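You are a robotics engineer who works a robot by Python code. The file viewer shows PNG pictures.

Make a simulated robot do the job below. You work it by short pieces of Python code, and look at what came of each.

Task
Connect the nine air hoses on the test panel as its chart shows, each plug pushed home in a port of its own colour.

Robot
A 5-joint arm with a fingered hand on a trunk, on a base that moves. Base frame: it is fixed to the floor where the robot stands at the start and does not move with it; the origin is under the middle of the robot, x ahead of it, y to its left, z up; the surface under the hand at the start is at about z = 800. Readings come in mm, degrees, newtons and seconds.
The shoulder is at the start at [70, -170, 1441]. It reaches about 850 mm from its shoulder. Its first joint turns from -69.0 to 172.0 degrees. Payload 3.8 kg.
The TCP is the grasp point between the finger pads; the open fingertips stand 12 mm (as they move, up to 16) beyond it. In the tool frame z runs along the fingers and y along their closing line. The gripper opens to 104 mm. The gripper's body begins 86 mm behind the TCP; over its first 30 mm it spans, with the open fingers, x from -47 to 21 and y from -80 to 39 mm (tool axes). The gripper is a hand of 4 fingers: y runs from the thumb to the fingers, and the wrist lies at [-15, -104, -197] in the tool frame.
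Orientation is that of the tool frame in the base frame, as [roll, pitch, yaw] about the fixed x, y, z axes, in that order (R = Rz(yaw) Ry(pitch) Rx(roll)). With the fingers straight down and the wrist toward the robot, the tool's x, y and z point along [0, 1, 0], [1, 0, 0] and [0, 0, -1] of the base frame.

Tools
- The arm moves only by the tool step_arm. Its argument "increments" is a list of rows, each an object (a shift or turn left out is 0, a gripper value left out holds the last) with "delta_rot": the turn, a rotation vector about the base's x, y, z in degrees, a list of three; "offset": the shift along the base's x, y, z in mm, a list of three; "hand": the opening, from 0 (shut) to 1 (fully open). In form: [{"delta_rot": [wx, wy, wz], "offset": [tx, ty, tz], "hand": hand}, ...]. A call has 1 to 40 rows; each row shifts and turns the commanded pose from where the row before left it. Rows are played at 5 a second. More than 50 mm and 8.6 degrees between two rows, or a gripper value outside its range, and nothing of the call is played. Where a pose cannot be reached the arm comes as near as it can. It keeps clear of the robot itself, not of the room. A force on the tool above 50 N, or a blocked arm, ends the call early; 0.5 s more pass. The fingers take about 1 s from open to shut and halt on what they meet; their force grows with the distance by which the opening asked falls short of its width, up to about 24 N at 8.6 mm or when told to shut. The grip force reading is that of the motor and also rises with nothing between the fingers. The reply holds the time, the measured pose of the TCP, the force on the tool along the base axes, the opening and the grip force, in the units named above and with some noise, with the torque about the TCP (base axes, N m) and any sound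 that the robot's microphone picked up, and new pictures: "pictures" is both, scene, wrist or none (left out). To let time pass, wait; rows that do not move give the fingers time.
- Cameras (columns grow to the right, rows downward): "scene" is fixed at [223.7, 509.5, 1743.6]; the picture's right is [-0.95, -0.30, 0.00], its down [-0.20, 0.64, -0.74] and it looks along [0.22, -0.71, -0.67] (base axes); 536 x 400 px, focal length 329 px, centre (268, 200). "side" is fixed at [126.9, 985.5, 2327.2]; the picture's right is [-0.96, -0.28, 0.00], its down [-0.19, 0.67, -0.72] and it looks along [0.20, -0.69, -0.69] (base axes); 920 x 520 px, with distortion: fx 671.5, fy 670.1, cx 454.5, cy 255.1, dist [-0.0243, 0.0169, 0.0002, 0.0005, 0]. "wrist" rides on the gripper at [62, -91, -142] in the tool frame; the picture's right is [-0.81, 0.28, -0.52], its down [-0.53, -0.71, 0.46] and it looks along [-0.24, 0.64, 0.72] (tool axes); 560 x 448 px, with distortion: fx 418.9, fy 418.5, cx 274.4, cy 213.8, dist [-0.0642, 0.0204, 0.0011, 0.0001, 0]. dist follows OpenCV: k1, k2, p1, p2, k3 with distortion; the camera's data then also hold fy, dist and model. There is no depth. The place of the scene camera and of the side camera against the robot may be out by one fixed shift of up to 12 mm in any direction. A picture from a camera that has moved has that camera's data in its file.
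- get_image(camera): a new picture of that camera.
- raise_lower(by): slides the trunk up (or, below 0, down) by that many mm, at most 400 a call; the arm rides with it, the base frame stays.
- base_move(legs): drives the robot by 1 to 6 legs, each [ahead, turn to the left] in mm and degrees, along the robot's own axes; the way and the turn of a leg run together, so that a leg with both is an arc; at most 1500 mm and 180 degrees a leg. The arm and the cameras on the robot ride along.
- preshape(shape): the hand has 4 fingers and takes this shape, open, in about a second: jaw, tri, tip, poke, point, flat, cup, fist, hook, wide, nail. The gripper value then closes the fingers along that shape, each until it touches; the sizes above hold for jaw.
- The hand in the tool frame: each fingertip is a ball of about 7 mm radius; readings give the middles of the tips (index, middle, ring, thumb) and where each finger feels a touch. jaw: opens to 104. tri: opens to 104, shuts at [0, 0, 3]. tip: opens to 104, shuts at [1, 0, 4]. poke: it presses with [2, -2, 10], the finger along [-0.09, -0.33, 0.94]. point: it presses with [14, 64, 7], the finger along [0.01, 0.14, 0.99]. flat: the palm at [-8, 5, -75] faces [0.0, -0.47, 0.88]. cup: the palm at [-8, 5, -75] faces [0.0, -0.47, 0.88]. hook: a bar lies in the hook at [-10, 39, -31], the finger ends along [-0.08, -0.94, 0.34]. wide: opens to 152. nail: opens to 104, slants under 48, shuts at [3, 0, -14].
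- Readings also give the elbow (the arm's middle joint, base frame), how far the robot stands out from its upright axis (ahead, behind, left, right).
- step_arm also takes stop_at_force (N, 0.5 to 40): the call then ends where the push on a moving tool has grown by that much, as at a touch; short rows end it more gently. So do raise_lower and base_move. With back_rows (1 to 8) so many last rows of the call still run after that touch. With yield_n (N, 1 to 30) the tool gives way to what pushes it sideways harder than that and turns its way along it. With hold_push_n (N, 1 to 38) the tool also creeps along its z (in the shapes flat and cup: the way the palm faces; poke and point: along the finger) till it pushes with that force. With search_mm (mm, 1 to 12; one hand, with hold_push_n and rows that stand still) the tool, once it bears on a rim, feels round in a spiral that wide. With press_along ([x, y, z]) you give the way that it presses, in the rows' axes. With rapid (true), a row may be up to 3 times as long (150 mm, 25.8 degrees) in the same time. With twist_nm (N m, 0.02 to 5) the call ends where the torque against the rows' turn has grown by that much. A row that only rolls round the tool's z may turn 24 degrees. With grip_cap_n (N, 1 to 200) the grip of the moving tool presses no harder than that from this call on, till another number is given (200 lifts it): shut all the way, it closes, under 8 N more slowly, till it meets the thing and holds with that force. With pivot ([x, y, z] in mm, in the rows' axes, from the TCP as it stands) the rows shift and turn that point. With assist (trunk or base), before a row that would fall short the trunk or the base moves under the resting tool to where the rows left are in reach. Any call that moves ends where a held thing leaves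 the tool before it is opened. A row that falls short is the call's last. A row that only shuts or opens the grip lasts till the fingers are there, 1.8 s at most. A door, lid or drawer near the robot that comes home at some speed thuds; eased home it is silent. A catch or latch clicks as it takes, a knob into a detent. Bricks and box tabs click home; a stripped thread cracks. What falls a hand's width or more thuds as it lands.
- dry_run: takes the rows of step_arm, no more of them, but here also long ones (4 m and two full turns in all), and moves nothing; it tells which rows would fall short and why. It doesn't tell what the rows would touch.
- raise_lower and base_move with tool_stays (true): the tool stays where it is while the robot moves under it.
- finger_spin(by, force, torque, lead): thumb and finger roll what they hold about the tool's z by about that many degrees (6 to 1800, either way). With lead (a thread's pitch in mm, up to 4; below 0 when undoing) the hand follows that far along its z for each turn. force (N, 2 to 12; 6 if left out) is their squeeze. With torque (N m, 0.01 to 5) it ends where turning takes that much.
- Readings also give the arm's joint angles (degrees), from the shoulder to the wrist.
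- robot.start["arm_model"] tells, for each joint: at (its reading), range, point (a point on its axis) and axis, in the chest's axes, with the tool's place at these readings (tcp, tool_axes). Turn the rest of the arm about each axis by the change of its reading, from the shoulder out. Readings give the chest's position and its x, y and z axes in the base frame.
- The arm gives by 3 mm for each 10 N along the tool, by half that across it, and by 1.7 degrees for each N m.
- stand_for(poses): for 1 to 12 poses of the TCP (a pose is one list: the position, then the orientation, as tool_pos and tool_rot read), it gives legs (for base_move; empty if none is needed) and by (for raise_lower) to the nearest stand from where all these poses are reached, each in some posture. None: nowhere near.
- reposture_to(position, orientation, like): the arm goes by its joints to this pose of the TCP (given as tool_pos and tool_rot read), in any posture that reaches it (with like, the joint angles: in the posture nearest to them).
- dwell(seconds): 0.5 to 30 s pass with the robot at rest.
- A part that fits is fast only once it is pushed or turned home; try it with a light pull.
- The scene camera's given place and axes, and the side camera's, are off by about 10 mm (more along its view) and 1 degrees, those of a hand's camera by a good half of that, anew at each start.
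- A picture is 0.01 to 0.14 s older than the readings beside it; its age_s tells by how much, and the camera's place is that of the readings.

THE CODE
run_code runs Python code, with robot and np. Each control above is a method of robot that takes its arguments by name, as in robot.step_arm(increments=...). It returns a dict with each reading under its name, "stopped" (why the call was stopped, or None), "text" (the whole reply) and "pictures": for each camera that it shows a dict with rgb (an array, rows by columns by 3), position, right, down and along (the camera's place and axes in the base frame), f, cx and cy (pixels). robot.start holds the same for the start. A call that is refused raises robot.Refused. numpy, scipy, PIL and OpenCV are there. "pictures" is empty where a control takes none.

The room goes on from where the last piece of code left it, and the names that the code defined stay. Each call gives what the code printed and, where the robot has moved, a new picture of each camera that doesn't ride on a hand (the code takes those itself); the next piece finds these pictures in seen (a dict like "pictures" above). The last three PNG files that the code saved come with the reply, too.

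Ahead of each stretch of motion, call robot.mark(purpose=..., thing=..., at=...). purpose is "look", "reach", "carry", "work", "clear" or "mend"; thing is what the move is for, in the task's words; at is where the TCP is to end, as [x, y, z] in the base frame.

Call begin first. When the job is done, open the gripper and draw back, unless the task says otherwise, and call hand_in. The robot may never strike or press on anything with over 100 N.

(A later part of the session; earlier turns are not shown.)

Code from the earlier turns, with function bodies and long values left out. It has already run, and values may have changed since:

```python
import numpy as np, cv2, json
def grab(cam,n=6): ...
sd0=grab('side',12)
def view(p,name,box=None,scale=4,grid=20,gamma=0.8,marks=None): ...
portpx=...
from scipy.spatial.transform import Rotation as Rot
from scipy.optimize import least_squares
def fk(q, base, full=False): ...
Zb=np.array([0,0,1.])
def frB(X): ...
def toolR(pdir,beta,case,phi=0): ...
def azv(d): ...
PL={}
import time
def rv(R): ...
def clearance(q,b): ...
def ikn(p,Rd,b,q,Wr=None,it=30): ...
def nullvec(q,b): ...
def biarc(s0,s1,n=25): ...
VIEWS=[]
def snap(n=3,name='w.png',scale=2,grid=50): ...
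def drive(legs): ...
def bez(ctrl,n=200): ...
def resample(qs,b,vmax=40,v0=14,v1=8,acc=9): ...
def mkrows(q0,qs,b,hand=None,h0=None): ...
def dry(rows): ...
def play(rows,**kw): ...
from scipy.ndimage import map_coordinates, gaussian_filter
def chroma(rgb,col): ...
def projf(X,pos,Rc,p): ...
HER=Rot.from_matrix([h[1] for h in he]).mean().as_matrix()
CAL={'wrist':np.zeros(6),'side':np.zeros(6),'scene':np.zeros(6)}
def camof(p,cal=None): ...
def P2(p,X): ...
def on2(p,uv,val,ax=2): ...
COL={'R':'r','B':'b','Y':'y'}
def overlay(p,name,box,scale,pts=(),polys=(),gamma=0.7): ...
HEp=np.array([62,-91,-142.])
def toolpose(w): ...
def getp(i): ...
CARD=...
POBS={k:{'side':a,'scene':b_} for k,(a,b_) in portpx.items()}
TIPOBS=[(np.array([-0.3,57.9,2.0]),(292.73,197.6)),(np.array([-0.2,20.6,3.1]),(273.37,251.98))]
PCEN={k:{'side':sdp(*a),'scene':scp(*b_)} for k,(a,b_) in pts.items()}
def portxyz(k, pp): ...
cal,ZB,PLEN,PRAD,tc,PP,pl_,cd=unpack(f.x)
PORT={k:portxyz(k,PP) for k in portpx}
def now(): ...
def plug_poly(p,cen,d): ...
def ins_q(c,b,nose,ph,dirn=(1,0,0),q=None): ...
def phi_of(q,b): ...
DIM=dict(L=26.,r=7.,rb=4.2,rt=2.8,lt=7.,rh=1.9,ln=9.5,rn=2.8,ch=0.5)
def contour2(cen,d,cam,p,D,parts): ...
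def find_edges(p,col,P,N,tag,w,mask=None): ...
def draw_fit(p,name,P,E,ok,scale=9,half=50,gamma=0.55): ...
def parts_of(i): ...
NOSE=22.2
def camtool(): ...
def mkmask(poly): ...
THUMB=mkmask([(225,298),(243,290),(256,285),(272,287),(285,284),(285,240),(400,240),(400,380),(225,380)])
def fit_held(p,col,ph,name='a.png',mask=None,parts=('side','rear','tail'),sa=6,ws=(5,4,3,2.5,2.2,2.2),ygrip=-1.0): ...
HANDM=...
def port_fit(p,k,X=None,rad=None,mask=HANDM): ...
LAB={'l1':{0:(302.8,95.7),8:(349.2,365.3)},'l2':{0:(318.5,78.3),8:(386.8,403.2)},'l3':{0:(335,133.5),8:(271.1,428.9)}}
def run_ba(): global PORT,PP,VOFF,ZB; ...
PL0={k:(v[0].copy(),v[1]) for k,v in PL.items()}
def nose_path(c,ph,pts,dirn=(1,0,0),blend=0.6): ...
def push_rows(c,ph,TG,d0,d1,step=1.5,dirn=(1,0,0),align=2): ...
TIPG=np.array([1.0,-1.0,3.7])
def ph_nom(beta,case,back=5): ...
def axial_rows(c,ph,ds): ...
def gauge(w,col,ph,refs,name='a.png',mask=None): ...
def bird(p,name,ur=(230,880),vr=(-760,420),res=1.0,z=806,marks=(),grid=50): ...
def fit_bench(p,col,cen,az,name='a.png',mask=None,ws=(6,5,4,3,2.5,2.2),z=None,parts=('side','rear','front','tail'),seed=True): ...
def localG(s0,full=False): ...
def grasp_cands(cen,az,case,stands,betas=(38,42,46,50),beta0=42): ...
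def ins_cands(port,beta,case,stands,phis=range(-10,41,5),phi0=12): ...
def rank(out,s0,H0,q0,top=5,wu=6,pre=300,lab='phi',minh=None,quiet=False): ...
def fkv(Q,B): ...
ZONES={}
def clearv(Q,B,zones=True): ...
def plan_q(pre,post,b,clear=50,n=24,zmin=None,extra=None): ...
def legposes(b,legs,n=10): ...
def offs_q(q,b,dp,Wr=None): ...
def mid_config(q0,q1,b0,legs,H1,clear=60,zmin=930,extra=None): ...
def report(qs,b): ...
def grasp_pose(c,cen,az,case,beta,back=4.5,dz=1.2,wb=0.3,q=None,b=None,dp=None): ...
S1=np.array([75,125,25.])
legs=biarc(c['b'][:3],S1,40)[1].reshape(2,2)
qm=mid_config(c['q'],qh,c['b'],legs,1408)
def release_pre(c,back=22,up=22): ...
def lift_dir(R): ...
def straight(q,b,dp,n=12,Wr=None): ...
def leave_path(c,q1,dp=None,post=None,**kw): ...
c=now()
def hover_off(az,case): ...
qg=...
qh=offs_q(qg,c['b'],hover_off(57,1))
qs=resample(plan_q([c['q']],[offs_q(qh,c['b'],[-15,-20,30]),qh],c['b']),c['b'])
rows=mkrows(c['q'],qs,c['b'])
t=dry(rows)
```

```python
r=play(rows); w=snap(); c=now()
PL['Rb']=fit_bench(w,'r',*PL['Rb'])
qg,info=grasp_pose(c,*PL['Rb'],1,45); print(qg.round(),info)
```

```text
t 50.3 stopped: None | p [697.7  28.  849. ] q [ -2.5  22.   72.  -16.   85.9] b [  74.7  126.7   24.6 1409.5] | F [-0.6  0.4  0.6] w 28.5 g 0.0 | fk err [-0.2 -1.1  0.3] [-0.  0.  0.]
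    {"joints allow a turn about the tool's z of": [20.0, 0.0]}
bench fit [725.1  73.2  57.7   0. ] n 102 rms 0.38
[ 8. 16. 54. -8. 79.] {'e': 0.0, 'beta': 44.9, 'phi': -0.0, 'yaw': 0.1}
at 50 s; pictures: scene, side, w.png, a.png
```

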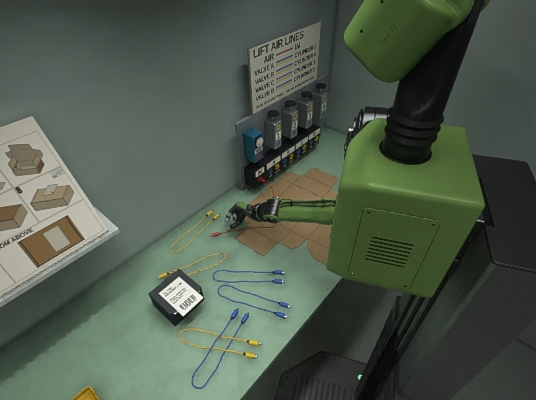

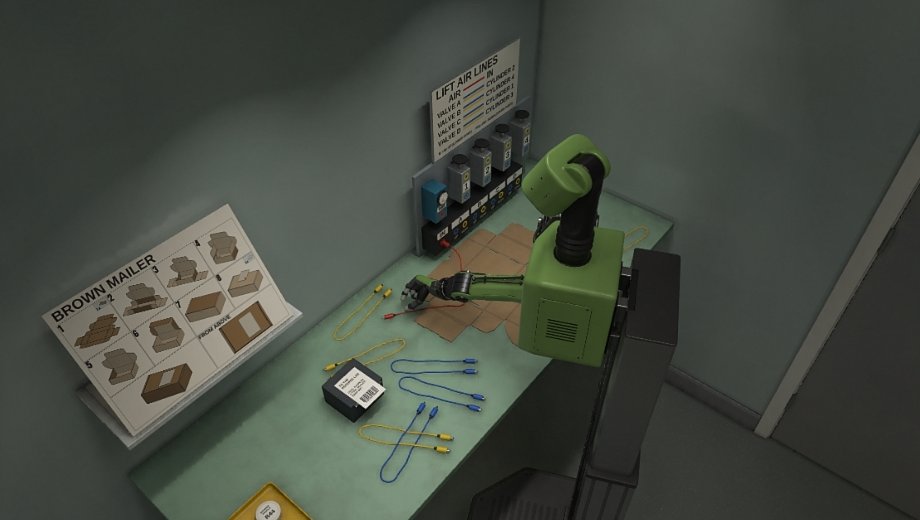

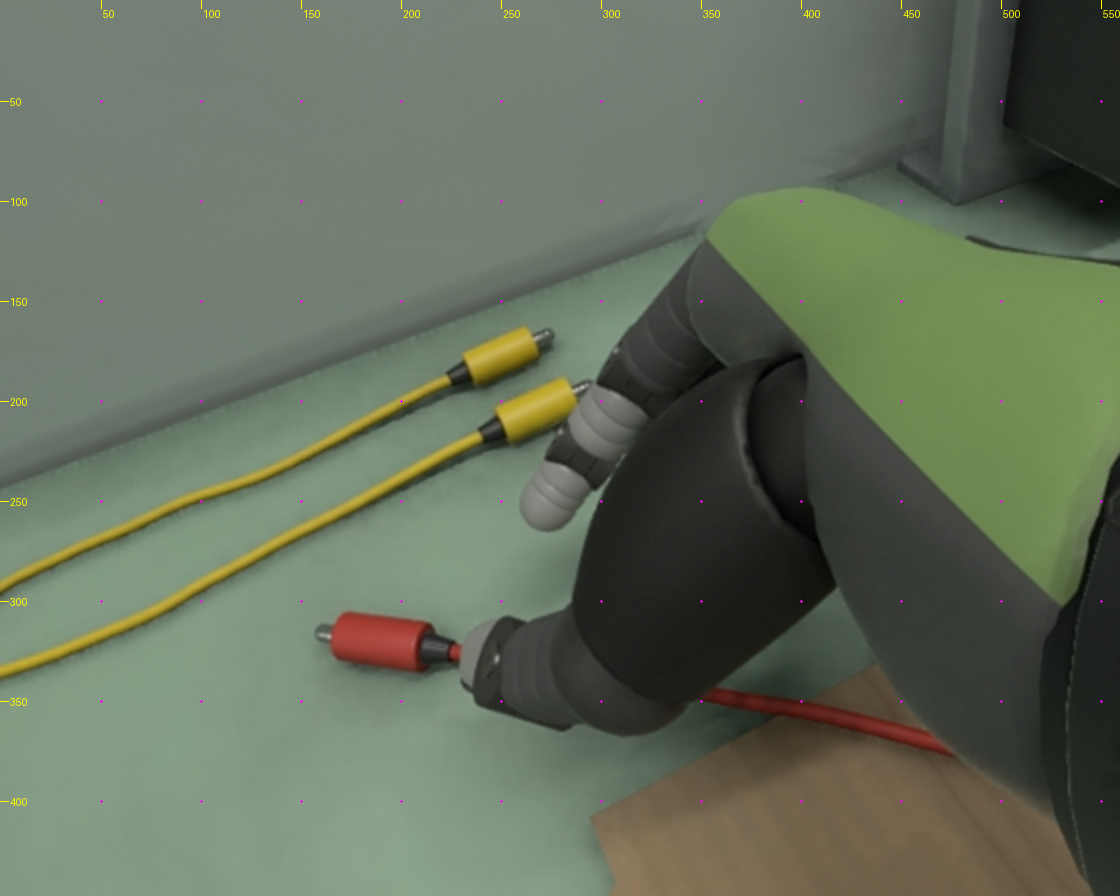

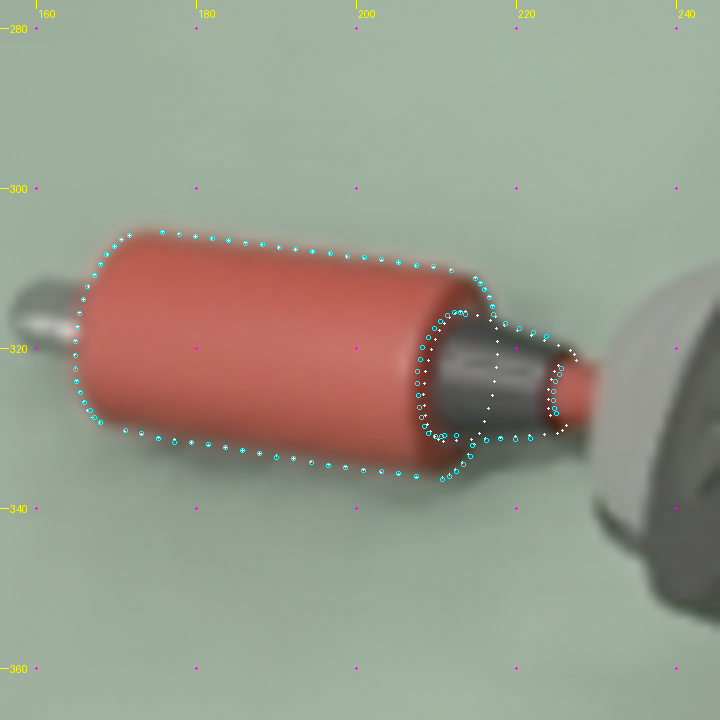

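```python
def descend_path(c,qg,az,case):
    b=c['b']; pg,Rg=fk(qg,b); p0,R0_=fk(c['q'],b); d=azv(az); lat=np.cross(Zb,d); along=(p0-pg)@d; hh=max(p0[2]-pg[2],22)
    Pp=bez([p0,pg+d*along*0.6+[0,0,hh*0.85],pg+d*along*0.25+[0,0,hh*0.6],pg+[0,0,hh*0.3],pg],40); w_=rv(Rg@R0_.T); q=c['q']; qs=[q]
    for i,p in enumerate(Pp[1:]):
        t=min(1,(i+1)/20); q,_,_=ikn(p,Rot.from_rotvec(w_*t).as_matrix()@R0_,b,q); qs.append(q)
    qs=np.array(qs); qs+=np.linspace(0,1,len(qs))[:,None]**2*(qg-qs[-1]); return qs
def grasp(c,cen,az,case,beta,hand=None,cap=16,back=4.5,dz=0.0):
    qg,info=grasp_pose(c,cen,az,case,beta,back=back,dz=dz); print(info)
    assert info['e']<0.5 and abs(info['phi'])<4 and abs(info['yaw'])<5
    qs=resample(descend_path(c,qg,az,case),c['b'],vmax=18,v0=10,v1=3,acc=4)
    if clearv(qs,c['b'],False)[1].min()<10: print('self?')
    n1=max(i for i in range(len(qs)) if i==0 or fk(qs[i],c['b'])[0][2]-fk(qg,c['b'])[0][2]>12)+1
    rows=mkrows(c['q'],qs,c['b'],hand); t=dry(rows); assert t.startswith('every'),t
    r=play(rows,stop_at_force=4); w=snap(name=None); c=now(); d=azv(az); tipw=c['pt']+c['Rt']@TIPG-cen
    print('tips against plug: along %.1f side %.1f up %.1f'%(tipw@d,tipw@np.cross(Zb,d),tipw[2]))
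    return c,w
c,w=grasp(c,*PL['Rb'],1,45)
overlay(w,'a.png',(170,220,330,380),6,polys=[plug_poly(w,PL['Rb'][0],azv(PL['Rb'][1]))],gamma=0.55)
```

```text
{'e': 0.0, 'beta': 44.9, 'phi': -0.0, 'yaw': 0.1}
t 53.9 stopped: stopped in row 8: the force on the tool changed by as much as was asked; the commanded pose now lies on the row's line, as far along as the tool got | p [721.3  65.5 812.6] q [ 8.  16.4 54.2 -8.5 78.9] b [  74.3  126.4   24.6 1409.5] | F [0.1 0.9 1.8] w 25.0 g 0.0 | fk err [-0.5 -0.8  0.8] [ 0.  -0.1 -0. ]
    {'touch': [[-6.2, 21.5, 10.9], None, None, [-5.1, -22.5, 12.1]], "joints allow a turn about the tool's z of": [0.0, 0.0], 'stopped in row 8': "the force on the tool changed by as much as was asked; the commanded pose now lies on the row's line, as far along as the tool got"}
tips against plug: along -5.3 side 0.1 up 3.5
at 54 s; pictures: scene, side, a.png
```

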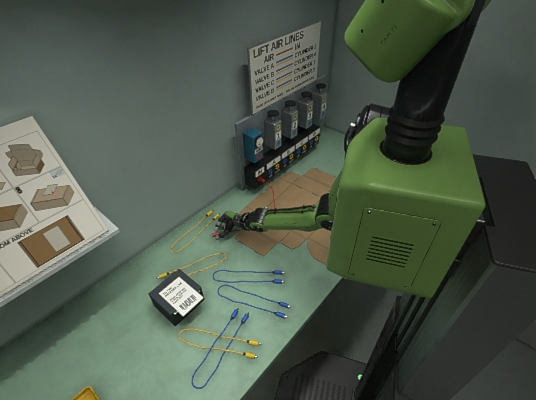

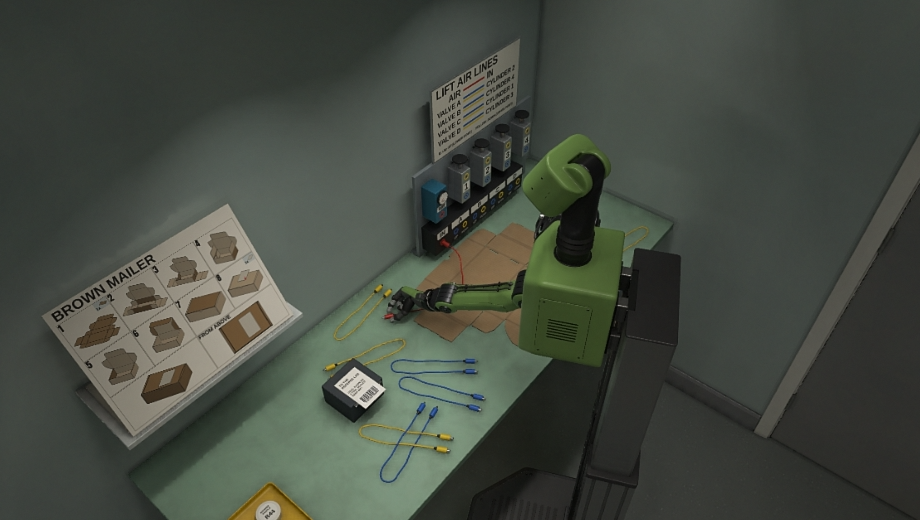

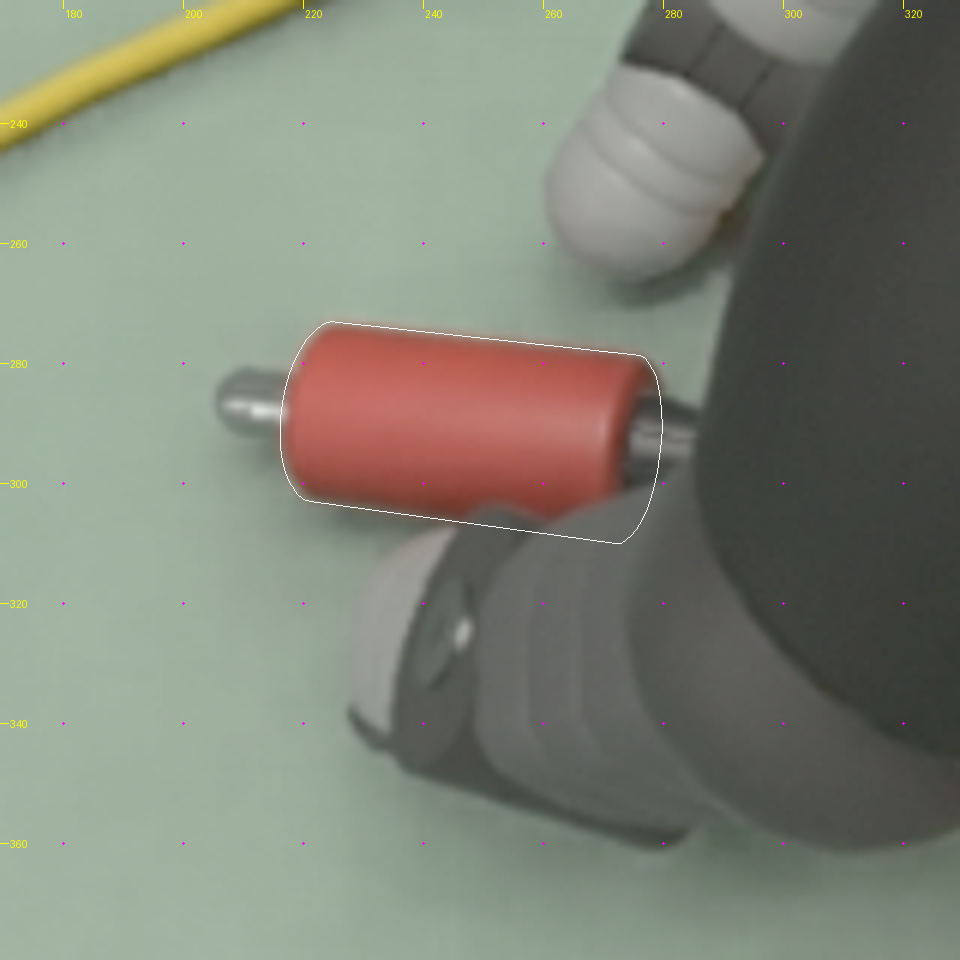

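```python
def close(c,down=1.5,cap=16):
    q1=offs_q(c['q'],c['b'],[0,0,-down]); rows=mkrows(c['q'],[q1],c['b']); rows[0]['hand']=0.0
    r=play(rows+[{},{},{},{}],grip_cap_n=cap); print('   tips',r['fingertips'][0],r['fingertips'][3]); w=snap(name=None); return now(),w
c,w=close(c)
THUMB1=mkmask([(225,298),(243,290),(256,285),(272,287),(283,284),(285,240),(400,240),(400,380),(225,380)])
def held_guess(c,cen,az): return (c['Rt'].T@(np.array(cen)+azv(az)*NOSE-c['pt']),c['Rt'].T@azv(az))
PH=held_guess(c,*PL['Rb']); print(PH[0]-NOSE*PH[1],PH[1])
PH=fit_held(w,'r',PH,parts=('side','rear','front','tail'),mask=THUMB1)
```

```text
t 55.4 stopped: None | p [721.5  67.4 811.4] q [ 8.2 16.3 53.6 -7.9 78.8] b [  74.   126.6   24.6 1409.5] | F [0.4 0.7 4.2] w 10.3 g 16.5 | fk err [-0.2  0.2  0.6] [-0.  -0.1 -0.1]
    {'mean force': [0.27, -0.08, 3.95], 'touch': [[-0.1, 7.5, 3.9], None, None, [0.3, -6.3, 3.8]], "joints allow a turn about the tool's z of": [0.0, 0.0]}
   tips [1.0, 11.3, 3.9] [0.7, -10.6, 2.4]
[ 2.231 -1.458  8.23 ] [0.704 0.002 0.71 ]
held fit [-1.4  0.6  1.7  2.9 -6.6  0.1 -1.2] n 48 rms 0.27 centre [ 2.5 -0.9  6.1] beta 38.2 yaw 3.0 nose [16.2  0.3 23.5]
at 55 s; pictures: scene, side, a.png
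```

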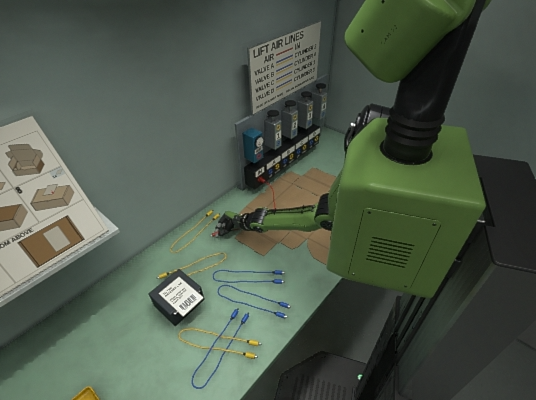

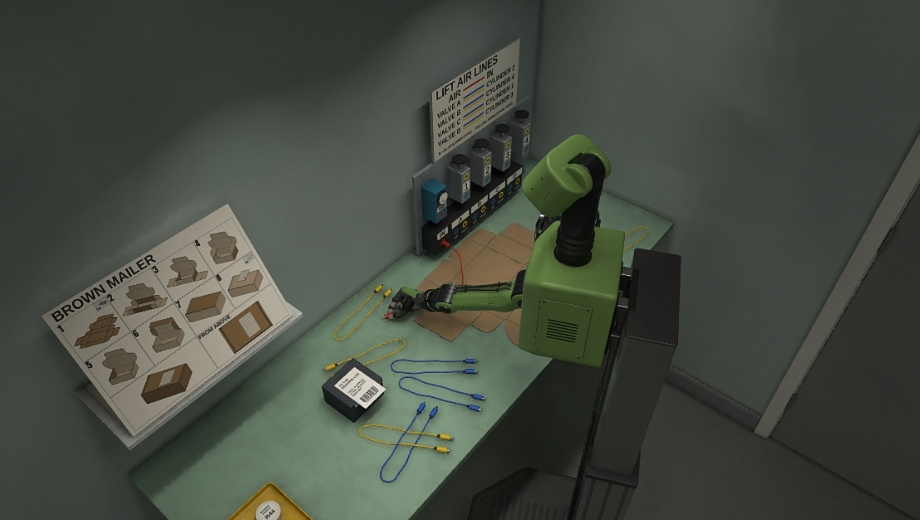

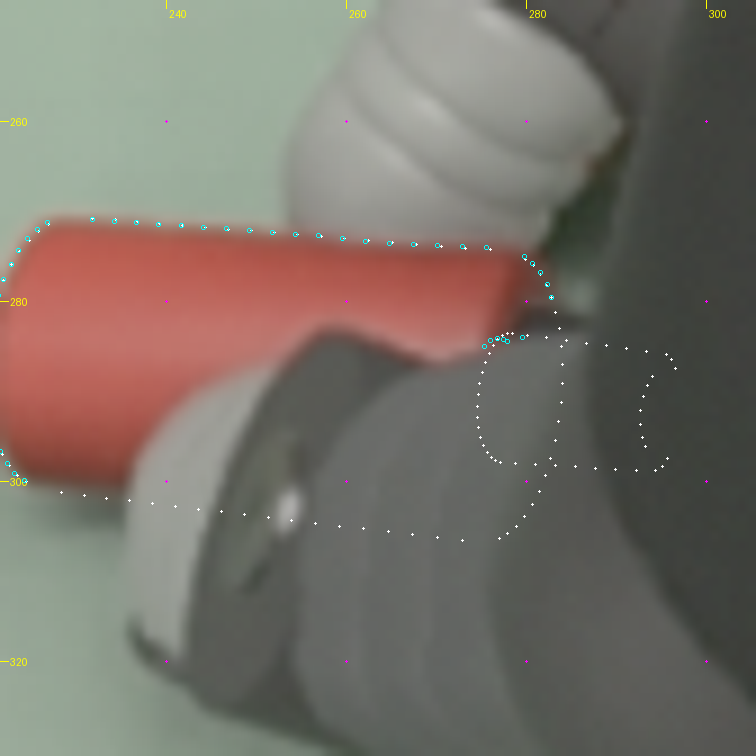

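```python
def ygrip_of(r):
    f=r['fingertips']; v=[(f[0][1]+f[3][1])/2+0.7]; t=r.get('touch')
    if t and t[0] and t[3] and abs(t[0][1]-t[3][1])<19: v.append((t[0][1]+t[3][1])/2+0.3)
    return float(np.mean(v))
def fit_held(p,col,ph,name='a.png',mask=None,sa=(6,4),ws=(5,4,3,2.5,2.2,2.2),ygrip=None,prior=None):
    cam=camtool(); d0=ph[1]; c0=ph[0]-NOSE*d0; ey=np.array([0,1.,0]); ey-=d0*(ey@d0); ey/=np.linalg.norm(ey); en=np.cross(ey,d0)
    case=1 if d0[0]>0 else 2; parts=('side','rear','front') if case==1 else ('side','rear','tail')
    if mask is None: mask=THUMB if case==2 else THUMB1
    if case==1: sa=(6,1.2)
    if ygrip is None: ygrip=ygrip_of(p['r'])
    def pose(x):
        d=d0+np.radians(x[3])*ey+np.radians(x[4])*en; return c0+x[0]*d0+x[1]*ey+x[2]*en,d/np.linalg.norm(d)
    def Dm(x): return dict(DIM,r=DIM['r']+x[5],rb=DIM['rb']+x[6])
    x=np.array([0,0,0,0,0,0,-0.3])
    for wv in ws:
        P,N,tag=contour2(*pose(x),cam,p,Dm(x),parts); E,ok=find_edges(p,col,P,N,tag,wv,mask)
        def rs(x):
            cen,d=pose(x); P,N,_=contour2(cen,d,cam,p,Dm(x),parts); g=cen+d*((np.array([1,-1,4])-cen)@d)
            return np.r_[((E-P)*N).sum(1)[ok],x[0]/8,(g[1]-ygrip)/0.3,x[2]/4,0.8*x[3]/sa[0],0.8*x[4]/sa[1],(x[5])/0.3,(x[6]+0.3)/0.3]
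        f=least_squares(rs,x,loss=lambda z:np.where(np.arange(len(z))<len(z)-7,np.array([2*(np.sqrt(1+z)-1),(1+z)**-.5,-.5*(1+z)**-1.5]),np.array([z,1+0*z,0*z])),f_scale=0.4); x=f.x
    cen,d=pose(x); P,N,tag=contour2(cen,d,cam,p,Dm(x),parts)
    if name: draw_fit(p,name,P,E,ok,half=48,scale=7)
    dn=np.array([-abs(d[2])*np.sign(d[0]),0,abs(d[0])]); rel=cen-np.array([0.7,0,3.7])
    print('held n',ok.sum(),'rms',f.fun[:-7].std().round(2),'dr',x[5].round(1),'| ahead %.1f low %.1f y %.1f beta %.1f yaw %.1f'%(rel@d,rel@dn,ygrip,np.degrees(np.arctan2(d[0],d[2])),np.degrees(np.arcsin(d[1]))),'nose',(cen+NOSE*d).round(1))
    return (cen+NOSE*d,d)
THUMB1=mkmask([(233,300),(238,291),(250,284),(257,280),(270,284),(283,281),(285,240),(400,240),(400,380),(233,380)])
PH=fit_held(w,'r',held_guess(c,*PL['Rb']))
b=c['b']; qa,e=ins_q(c,b,PORT['AIR']-[35,0,0],PH,q=[-7,50,90,-68,146]); print(qa,e,phi_of(qa,b))
for D_ in(0,-18): qq,e=ins_q(c,b,PORT['AIR']-[D_,0,0],PH,q=qa); print(D_,qq,e,phi_of(qq,b),nullvec(qq,b).round(2),clearance(qq,b))
ZONES['red']=([600,-250,800],[768,-170,880])
qb=ins_q(c,b,PORT['AIR']-[90,-15,0],PH,q=qa)[0]
path=leave_path(c,qa,dp=[0,0,25],post=[qb,qa]); qs=resample(path,b,v0=9,vmax=36); report(qs,b)
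rows=mkrows(c['q'],qs,b); print(dry(rows))
```

```text
held n 44 rms 0.13 dr 0.0 | ahead 4.0 low 2.6 y 1.0 beta 44.7 yaw -2.2 nose [17.3 -0.1 24.1]
[-12.764  51.724  95.613 -71.905 152.878] 5.2880293916669556e-08 7.8
0 [ -4.538  48.62   88.004 -69.271 146.304] 1.3457099150939138e-05 8.6 [ 0.02  0.07 -0.08 -0.79 -0.53 -0.3 ] {'hand': np.float64(23.317258519758937), 'hw': ('gauge', 0), 'arm': np.float64(184.3449876317288), 'aw': 'gauge', 'tcp': np.float64(12.368039831041443), 'self': np.float64(254.98199806130697)}
-18 [ -0.281  47.153  83.716 -67.658 143.17 ] 1.0819010014657935e-06 9.2 [ 0.03  0.07 -0.07 -0.8  -0.49 -0.34] {'hand': np.float64(5.441296167843193), 'hw': ('gauge', 0), 'arm': np.float64(168.9957296006858), 'aw': 'gauge', 'tcp': np.float64(0.332762959615593), 'self': np.float64(249.15141327684)}
rows 15 env [-6  5 21 35 47 62 53 51 56 50 51 53 49 42 35] self 119.0
  path [[722, 67, 816], [721, 63, 842], [718, 3, 869], [721, -59, 901], [715, -118, 933], [700, -170, 959], [692, -210, 983], [703, -225, 992]] [ 703. -225.  992.]
every row is in reach
at 55 s; pictures: scene, side, a.png
```

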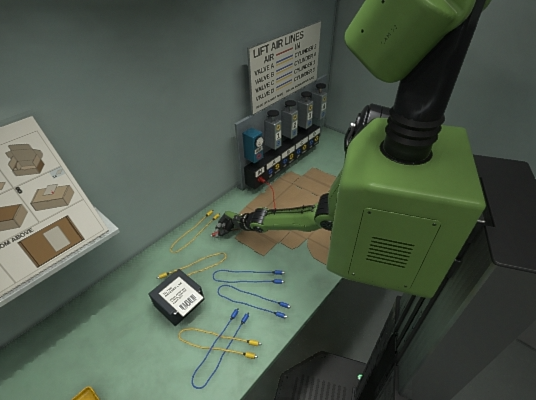

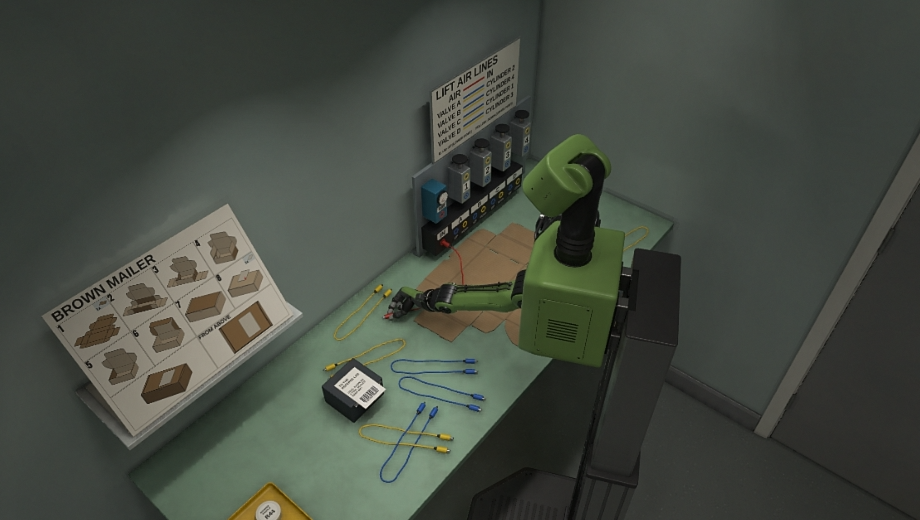

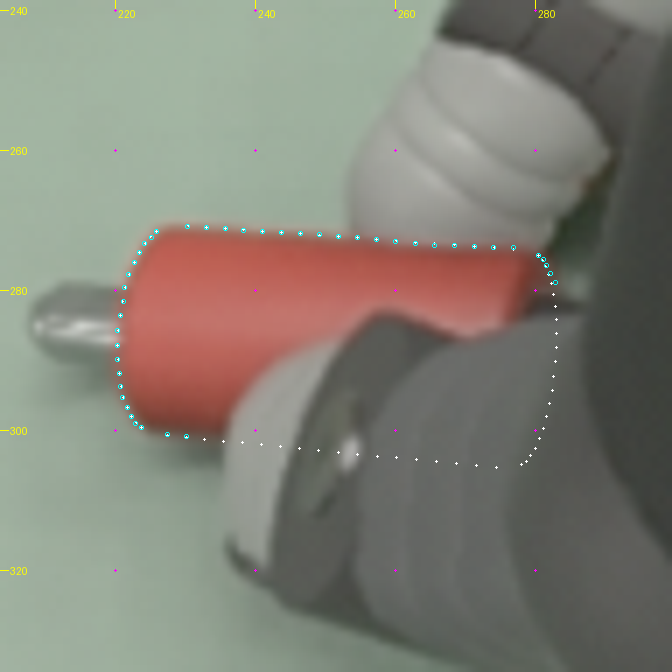

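```python
robot.mark(purpose='carry',thing='free red plug to port AIR',at=list(frB(PORT['AIR']-[27,0,0])))
r=play(rows); w=snap(); c=now()
PH=fit_held(w,'r',PH)
print('nose',c['pt']+c['Rt']@PH[0]-PORT['AIR'],c['Rt']@PH[1],'port px',P2(w,PORT['AIR']))
for k in('AIR','IN','1b','1y','Ab','Ay'):
    o=port_fit(w,k); print(k,(o[0]-PORT[k],o[1:4]) if o else None)
```

```text
t 58.9 stopped: None | p [ 704.3 -226.7  990.3] q [-12.7  51.7  95.3 -71.6 152.5] b [  74.6  126.3   24.6 1409.5] | F [ 0.1 -0.5  0. ] w 9.3 g 7.3 | fk err [ 0.5 -0.4 -0.7] [ 0.  -0.   0.1]
    {'touch': [[0.0, 6.3, 5.0], None, None, [-0.6, -5.7, 4.1]], "joints allow a turn about the tool's z of": [0.0, 0.0]}
held n 42 rms 0.14 dr 0.1 | ahead 3.9 low 2.9 y 0.4 beta 45.1 yaw 1.2 nose [17.1  1.  24.2]
nose [-34.94   -1.708  -3.639] [ 0.998 -0.057 -0.005] port px [143.352 275.806]
AIR (array([ 0.   , -2.517, -2.249]), (np.float64(11.700831503105508), 48, np.float64(0.09415034094843704)))
IN (array([ 0.   , -2.064, -1.882]), (np.float64(11.90747561012181), 37, np.float64(0.3816823676505156)))
1b (array([ 0.   , -2.916, -1.116]), (np.float64(11.608694102253517), 48, np.float64(0.24842955619913346)))
1y (array([ 0.   , -3.534, -1.225]), (np.float64(11.788230052990325), 25, np.float64(0.06871224957933446)))
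Ab (array([ 0.   , -0.736, -2.327]), (np.float64(13.097775502123417), 15, np.float64(0.24466970250050438)))
Ay (array([ 0.   , -2.406, -1.965]), (np.float64(12.32860573780402), 48, np.float64(0.8015887470810075)))
at 60 s; pictures: scene, side, w.png, a.png
```

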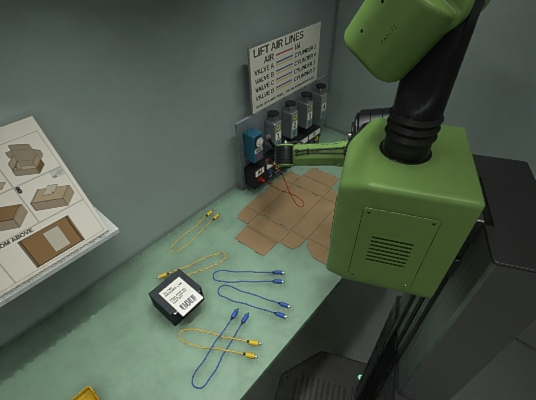

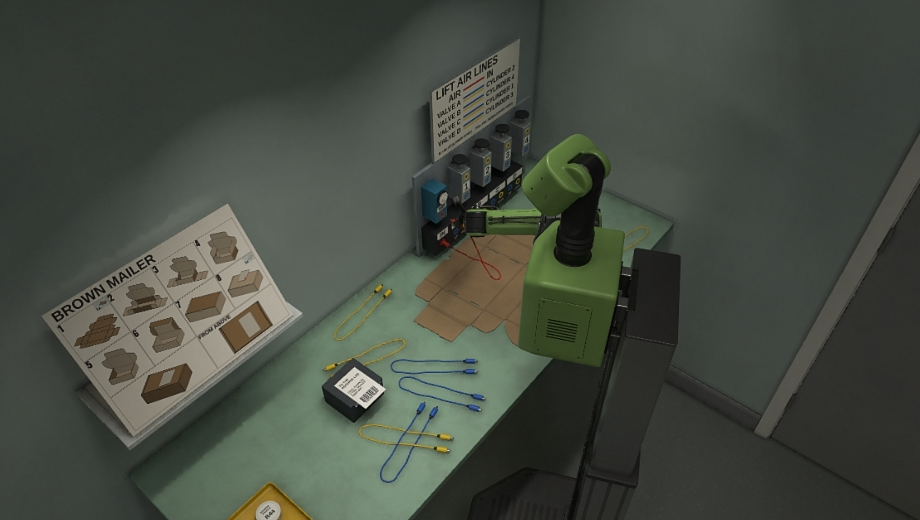

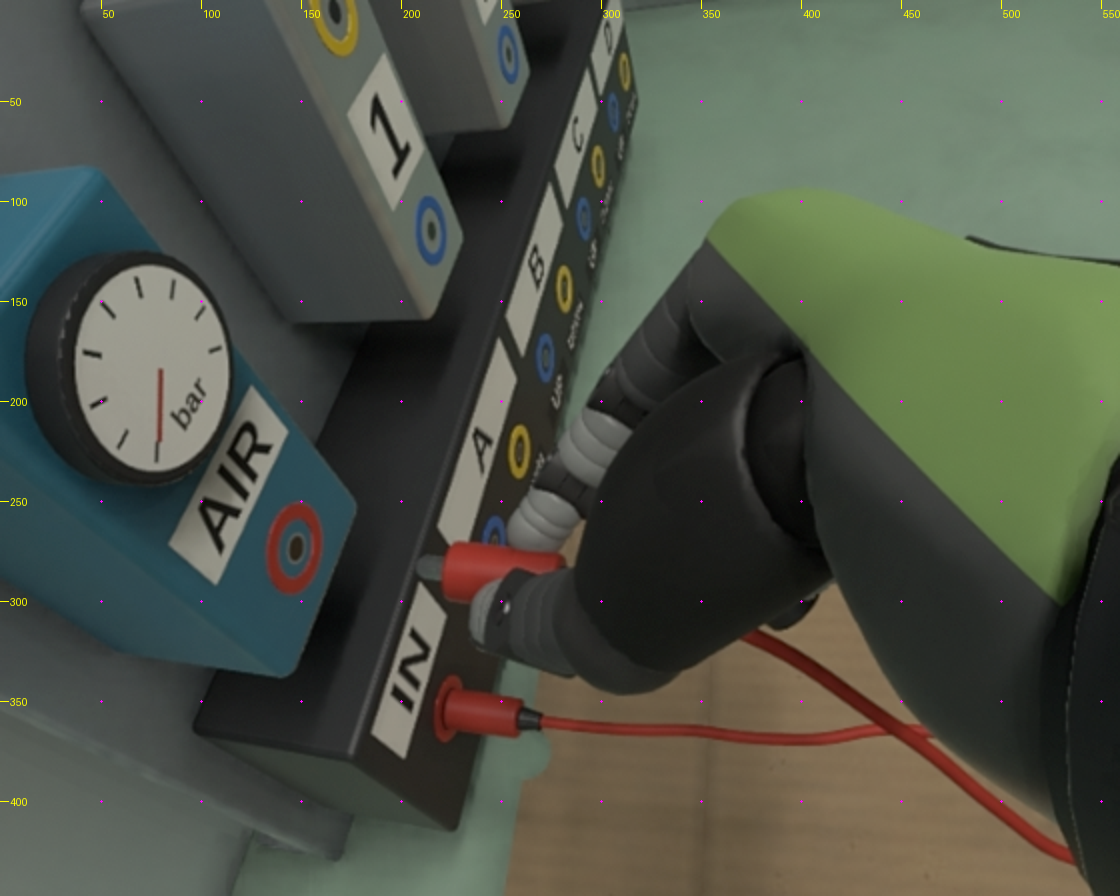

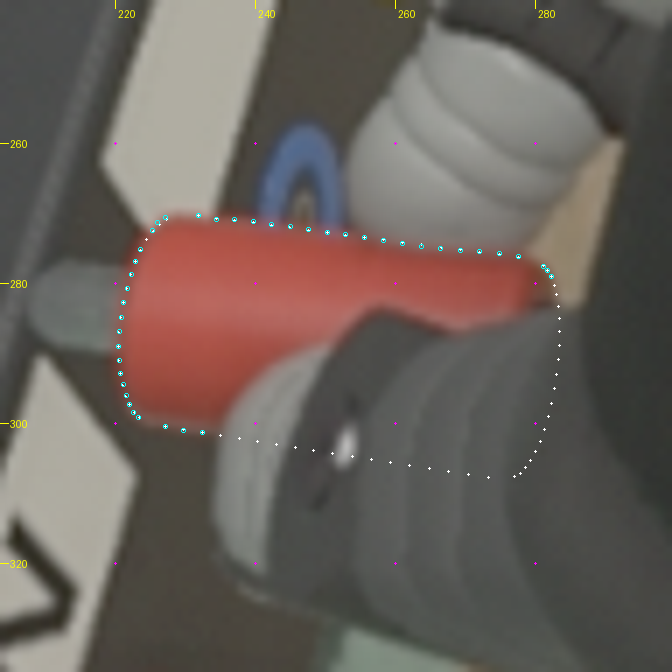

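```python
RAISE=np.array([0.6,0,0])
def ring_px(p,k,off=(0,0,0),mask=HANDM,minn=16):
    X=PORT[k]-RAISE+off; uv=P2(p,X)
    if not(5<uv[0]<555 and 5<uv[1]<443): return None
    col='r' if k in('IN','AIR') else k[1]; a=np.linspace(0,2*np.pi,40,endpoint=False); nn=np.c_[0*a,np.cos(a),np.sin(a)]; sh=np.zeros(3)
    P0=P2(p,X+11.6*nn); T=np.roll(P0,-1,0)-np.roll(P0,1,0); N=np.c_[-T[:,1],T[:,0]]; N/=np.linalg.norm(N,axis=1)[:,None]; N*=np.sign(((P0-uv)*N).sum(1))[:,None]
    wmax=np.clip(((P0-uv)*N).sum(1).min()*0.33,1.6,3.5)
    ch=np.clip(chroma(p['rgb'],col),0,1.3); Pm=P2(p,X+9.6*nn); Pi=P2(p,X+5.6*nn); Po=P2(p,X+14*nn); best=(-9,0,0)
    g=lambda Q:map_coordinates(ch,[Q[:,1],Q[:,0]],order=1,mode='nearest').mean()
    for dx in range(-8,9):
        for dy in range(-8,9):
            s_=np.array([dx,dy]); best=max(best,(g(Pm+s_)-0.5*g(Po+s_)-0.5*g(Pi+s_)-0.002*np.hypot(dx,dy),dx,dy))
    sh[:2]=best[1:]
    for it in range(4):
        P=P0+sh[:2]+sh[2]*N; E,ok=find_edges(p,col,P,N,np.array(['side']*40),wmax,mask)
        if ok.sum()<minn: return None
        f=least_squares(lambda x:np.r_[((E-P0-x[:2])*N).sum(1)[ok]-x[2],x[2]*2],sh,loss='soft_l1',f_scale=0.25); sh=f.x
    ev=np.linalg.eigvalsh(N[ok].T@N[ok])[0]
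    if np.median(abs(f.fun))>0.25 or ev<2 or abs(sh[2])>0.9: return None
    return uv+sh[:2]
def port_obs(p,keys=None):
    o={}
    for k in keys or PORT:
        x=ring_px(p,k)
        if x is not None: o[k]=x
    return o
RPOBS={}
for i in(0,8,9,11,14,len(VIEWS)-1):
    RPOBS[i]=port_obs(VIEWS[i]); print(i,{k:(v-P2(VIEWS[i],PORT[k]-RAISE)).round(1) for k,v in RPOBS[i].items()})
PPT={'Ra':[(2,731.9,51.96),(3,731.1,51.96)]}
def run_ba():
    global PP,PORT,VOFF
    CK=list(CARD); LK=list(LAB); VI=sorted({i for o in list(CARD.values())+list(PC2.values()) for i in o if not isinstance(i,str)}|set(RPOBS)); PK2=list(PC2)
    sz=[18,2,15,2*len(PK2),2*len(CK),2*len(LK),6*len(VI)]; ix=np.r_[0,np.cumsum(sz)]; up=lambda x:[x[ix[i]:ix[i+1]] for i in range(len(sz))]
    ob=[]
    for j,k in enumerate(PK2): ob+=[(i,j,uv,2 if isinstance(i,str) else 1.5) for i,uv in PC2[k].items()]
    n0=len(PK2)
    for j,k in enumerate(CK): ob+=[(i,n0+j,uv,1.5) for i,uv in CARD[k].items()]
    n0+=len(CK)
    for j,k in enumerate(LK): ob+=[(i,n0+j,uv,2.5) for i,uv in LAB[k].items()]
    n0+=len(LK); KK=list(portpx)
    for j,k in enumerate(KK):
        ob+=[(i,n0+j,POBS[k][i],2.5) for i in('side','scene')]+[(i,n0+j,o[k],3) for i,o in RPOBS.items() if k in o]
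    grp={}
    for i,j,uv,wt in ob: grp.setdefault(i,[]).append((j,*uv,wt))
    grp={i:np.array(v) for i,v in grp.items()}; base={i:(toolpose(VIEWS[i])) for i in VI}
    def rs(x):
        ca,(zb,tc),pp,pl_,cd,lb,vo=up(x); cal={'wrist':ca[:6],'side':ca[6:12],'scene':ca[12:]}; vo=vo.reshape(-1,6); cw=ca[:6]; Rw=Rot.from_rotvec(np.radians(cw[3:])).as_matrix()@HER; Rv=Rot.from_rotvec(np.radians(vo[:,3:])).as_matrix()
        X=np.r_[np.c_[pl_.reshape(-1,2),np.full(len(PK2),zb+7)],np.c_[cd.reshape(-1,2),np.full(len(CK),zb+tc)],np.c_[np.full(len(LK),pp[0]-0.3),lb.reshape(-1,2)],np.array([portxyz(k,pp) for k in KK])-RAISE]; out=[]
        for i,g in grp.items():
            if isinstance(i,str): a,b_=camof(getp(i),cal)
            else: tp,tR=base[i]; j=VI.index(i); a=tp+tR@(HEp+cw[:3])+vo[j,:3]; b_=Rw@tR.T@Rv[j]
            out.append(((projf(X[g[:,0].astype(int)],a,b_,getp(i))-g[:,1:3])*g[:,3:]).ravel())
        for Xt,uv in TIPOBS: out.append((projf(Xt[None],HEp+cw[:3],Rw,VIEWS[0])[0]-uv)*0.6)
        out.append(np.r_[cw[:3]/6,cw[3:]/0.7,ca[6:9]/15,ca[9:12],ca[12:15]/15,ca[15:],(tc-1.8)/0.4,pp[13]/1,pp[14]/1,pp[11]/1,(zb-800)/1.0]); out.append((vo/[1,1,1,0.1,0.1,0.1]).ravel())
        return np.concatenate(out)
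    x0=np.r_[CAL['wrist'],CAL['side'],CAL['scene'],800,1.8,PP,np.concatenate([on2(sd0,PC2[k]['side'],807)[:2] for k in PK2]),np.concatenate([on2(VIEWS[0],CARD[k][0],802)[:2] for k in CK]),np.concatenate([on2(VIEWS[0],LAB[k][0],PP[0],0)[1:] for k in LK]),np.zeros(sz[-1])]
    f=least_squares(rs,x0,loss='soft_l1',f_scale=1.0,max_nfev=25); ca,(zb,tc),PP,pl_,cd,lb,vo=up(f.x)
    CAL.update({'wrist':ca[:6],'side':ca[6:12],'scene':ca[12:]}); PORT={k:portxyz(k,PP) for k in portpx}; VOFF=dict(zip(VI,vo.reshape(-1,6).round(2)))
    print(CAL['wrist'],zb,PP,VOFF,sep='\n'); sdv=np.sqrt(np.diag(np.linalg.inv(f.jac.T@f.jac))); print('sd wrist',sdv[:6].round(2),'pp',sdv[20:35].round(2),'rms',f.fun.std().round(2),abs(f.fun).max().round(1))
PC2={k:dict(v) for k,v in PCEN.items()}
for i,k in[(1,'B3a'),(1,'B3b'),(2,'Ra'),(2,'Rb'),(3,'Ra')]: PC2[k][i]=P2(VIEWS[i],fit_bench(VIEWS[i],COL[k[0]],*PL0[k],name=None)[0])
iv=[i for i,v in enumerate(VIEWS) if v['r']['time_s']==50.3][0]
for k in('Y1a','Y1b'): PC2[k][iv]=P2(VIEWS[iv],fit_bench(VIEWS[iv],'y',*PL0[k],name=None)[0])
t0=time.time(); run_ba(); print(time.time()-t0)
```

```text
0 {'IN': array([0.6, 0.1]), 'AIR': array([0.5, 0.5])}
8 {'IN': array([0.6, 2. ])}
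9 {'Ab': array([-1.6,  0.9])}
11 {'Ab': array([1. , 4.2])}
14 {'Ab': array([-0.4, -1.4])}
20 {'IN': array([ 0.9, -2. ]), 'AIR': array([ 3. , -2.3]), 'Bb': array([ 0.5, -0.6]), 'Cy': array([-0.1, -0.2]), 'Db': array([-0.1,  0.1]), 'Dy': array([-0. ,  0.5]), '1b': array([ 1. , -1.6]), '1y': array([ 2.4, -0.9]), '2b': array([ 0.3, -0.5])}
bench fit [433.9 254.9 -76.4  -0. ] n 80 rms 0.21
bench fit [399.6 244.  -77.3  -0.1] n 80 rms 0.14
bench fit [732.   51.6  -0.6  -0.1] n 91 rms 0.31
bench fit [731.5  87.1  -1.9   0.4] n 98 rms 0.45
bench fit [730.7  51.6  -0.4  -0. ] n 103 rms 0.29
bench fit [829.8  11.7 -86.8  -0.1] n 103 rms 0.31
bench fit [795.    7.8 -83.   -0.8] n 89 rms 0.47
[-3.613 -6.674 -8.832 -0.291 -0.168  0.095]
800.8147421395932
[ 767.448 -227.525  871.114    0.231  -67.109   99.647   45.787 -119.746  109.699  116.249  192.674    0.233  117.02     0.239   -0.331]
{0: array([ 0.13, -0.25,  0.1 ,  0.03,  0.02, -0.01]), 1: array([-0.32, -0.17, -0.1 ,  0.01, -0.02, -0.01]), 2: array([-0.42, -0.29, -0.44,  0.08, -0.01, -0.02]), 3: array([ 0.28, -0.6 ,  0.11,  0.03,  0.  ,  0.05]), 8: array([ 0.22,  0.1 , -0.9 , -0.04, -0.02,  0.02]), 9: array([ 0.19,  0.49,  0.22, -0.01,  0.01, -0.01]), 11: array([-0.56,  0.43, -0.97, -0.01, -0.03, -0.01]), 14: array([ 0.38, -0.3 ,  0.77,  0.01,  0.02,  0.01]), 17: array([-0.33,  0.31, -0.31, -0.01, -0.02, -0.01]), 20: array([0.41, 0.27, 0.49, 0.03, 0.01, 0.05])}
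sd wrist [0.72 0.75 1.21 0.13 0.13 0.14] pp [1.24 0.57 1.17 0.18 0.64 0.6  0.65 1.14 0.61 1.13 1.1  0.32 0.71 0.7  0.52] rms 0.4 1.5
10.413187503814697
at 60 s; pictures: none, as the robot has not moved
```

```python
def panel_off(p,k,verbose=True):
    o=port_obs(p)
    if not o: print('no rings'); return np.zeros(3)
    def rs(x): return np.r_[np.concatenate([(P2(p,PORT[j]-RAISE+x)-uv)*(3 if j==k else 1.5*np.exp(-np.linalg.norm(PORT[j]-PORT[k])/250)) for j,uv in o.items()]),x/1.2]
    f=least_squares(rs,np.zeros(3),loss='soft_l1')
    if verbose: print('rings',list(o),'off',f.x.round(1))
    return f.x
def aim(k,col,ph,name='a.png',wname='w.png',mask=None):
    w=snap(name=wname); c=now(); ph=fit_held(w,col,ph,name=name,mask=mask); TG=PORT[k]+panel_off(w,k)
    print('nose - port',(c['pt']+c['Rt']@ph[0]-TG).round(1),'axis',(c['Rt']@ph[1]).round(3)); return c,w,ph,TG
def approach(c,ph,TG,D=4):
    n0=c['pt']+c['Rt']@ph[0]; d0=TG[0]-n0[0]
    qs=resample(nose_path(c,ph,[TG-[D+(d0-D)*0.6,0,0],TG-[D+(d0-D)*0.3,0,0],TG-[D,0,0]]),c['b'],vmax=14,v0=8,v1=4,acc=4)
    rows=mkrows(c['q'],qs,c['b']); t=dry(rows); assert t.startswith('every'),t
    return play(rows)
c,w,PH,TG=aim('AIR','r',PH,None,None)
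r=approach(c,PH,TG)
c,w,PH,TG=aim('AIR','r',PH,None)
overlay(w,'b.png',(160,235,290,335),8,pts=P2(w,[TG,c['pt']+c['Rt']@PH[0],c['pt']+c['Rt']@(PH[0]-3*PH[1])]))
```

```text
held n 42 rms 0.14 dr 0.1 | ahead 4.2 low 3.2 y 0.4 beta 45.4 yaw 0.1 nose [17.2  0.4 24.5]
rings ['IN', 'AIR', 'Bb', 'Cb', 'Cy', 'Db', 'Dy', '1b', '2b'] off [-0.3 -0.1 -0.6]
nose - port [-33.8  -0.4  -3.8] axis [ 0.999 -0.038  0.003]
t 62.0 stopped: None | p [ 732.  -226.6  993.1] q [ -6.7  49.9  89.7 -68.7 145.7] b [  74.6  126.3   24.6 1409.5] | F [-1.2 -0.3 -0.8] w 11.6 g 7.0 | fk err [-0.8 -0.2 -0.9] [ 0.  -0.   0.1]
    {'touch': [[0.3, 7.6, 5.0], None, None, [0.0, -5.0, 4.6]], "joints allow a turn about the tool's z of": [0.0, 0.0]}
held n 43 rms 0.16 dr 0.2 | ahead 5.0 low 4.8 y 1.5 beta 45.8 yaw -0.2 nose [16.8  1.3 26.1]
rings ['IN', 'Cb', 'Db', 'Dy', '1b', '2b'] off [-0.2 -0.3  0.3]
nose - port [-4.1 -0.3 -2. ] axis [ 1.    -0.001  0.004]
at 62 s; pictures: scene, side, w.png, b.png
```

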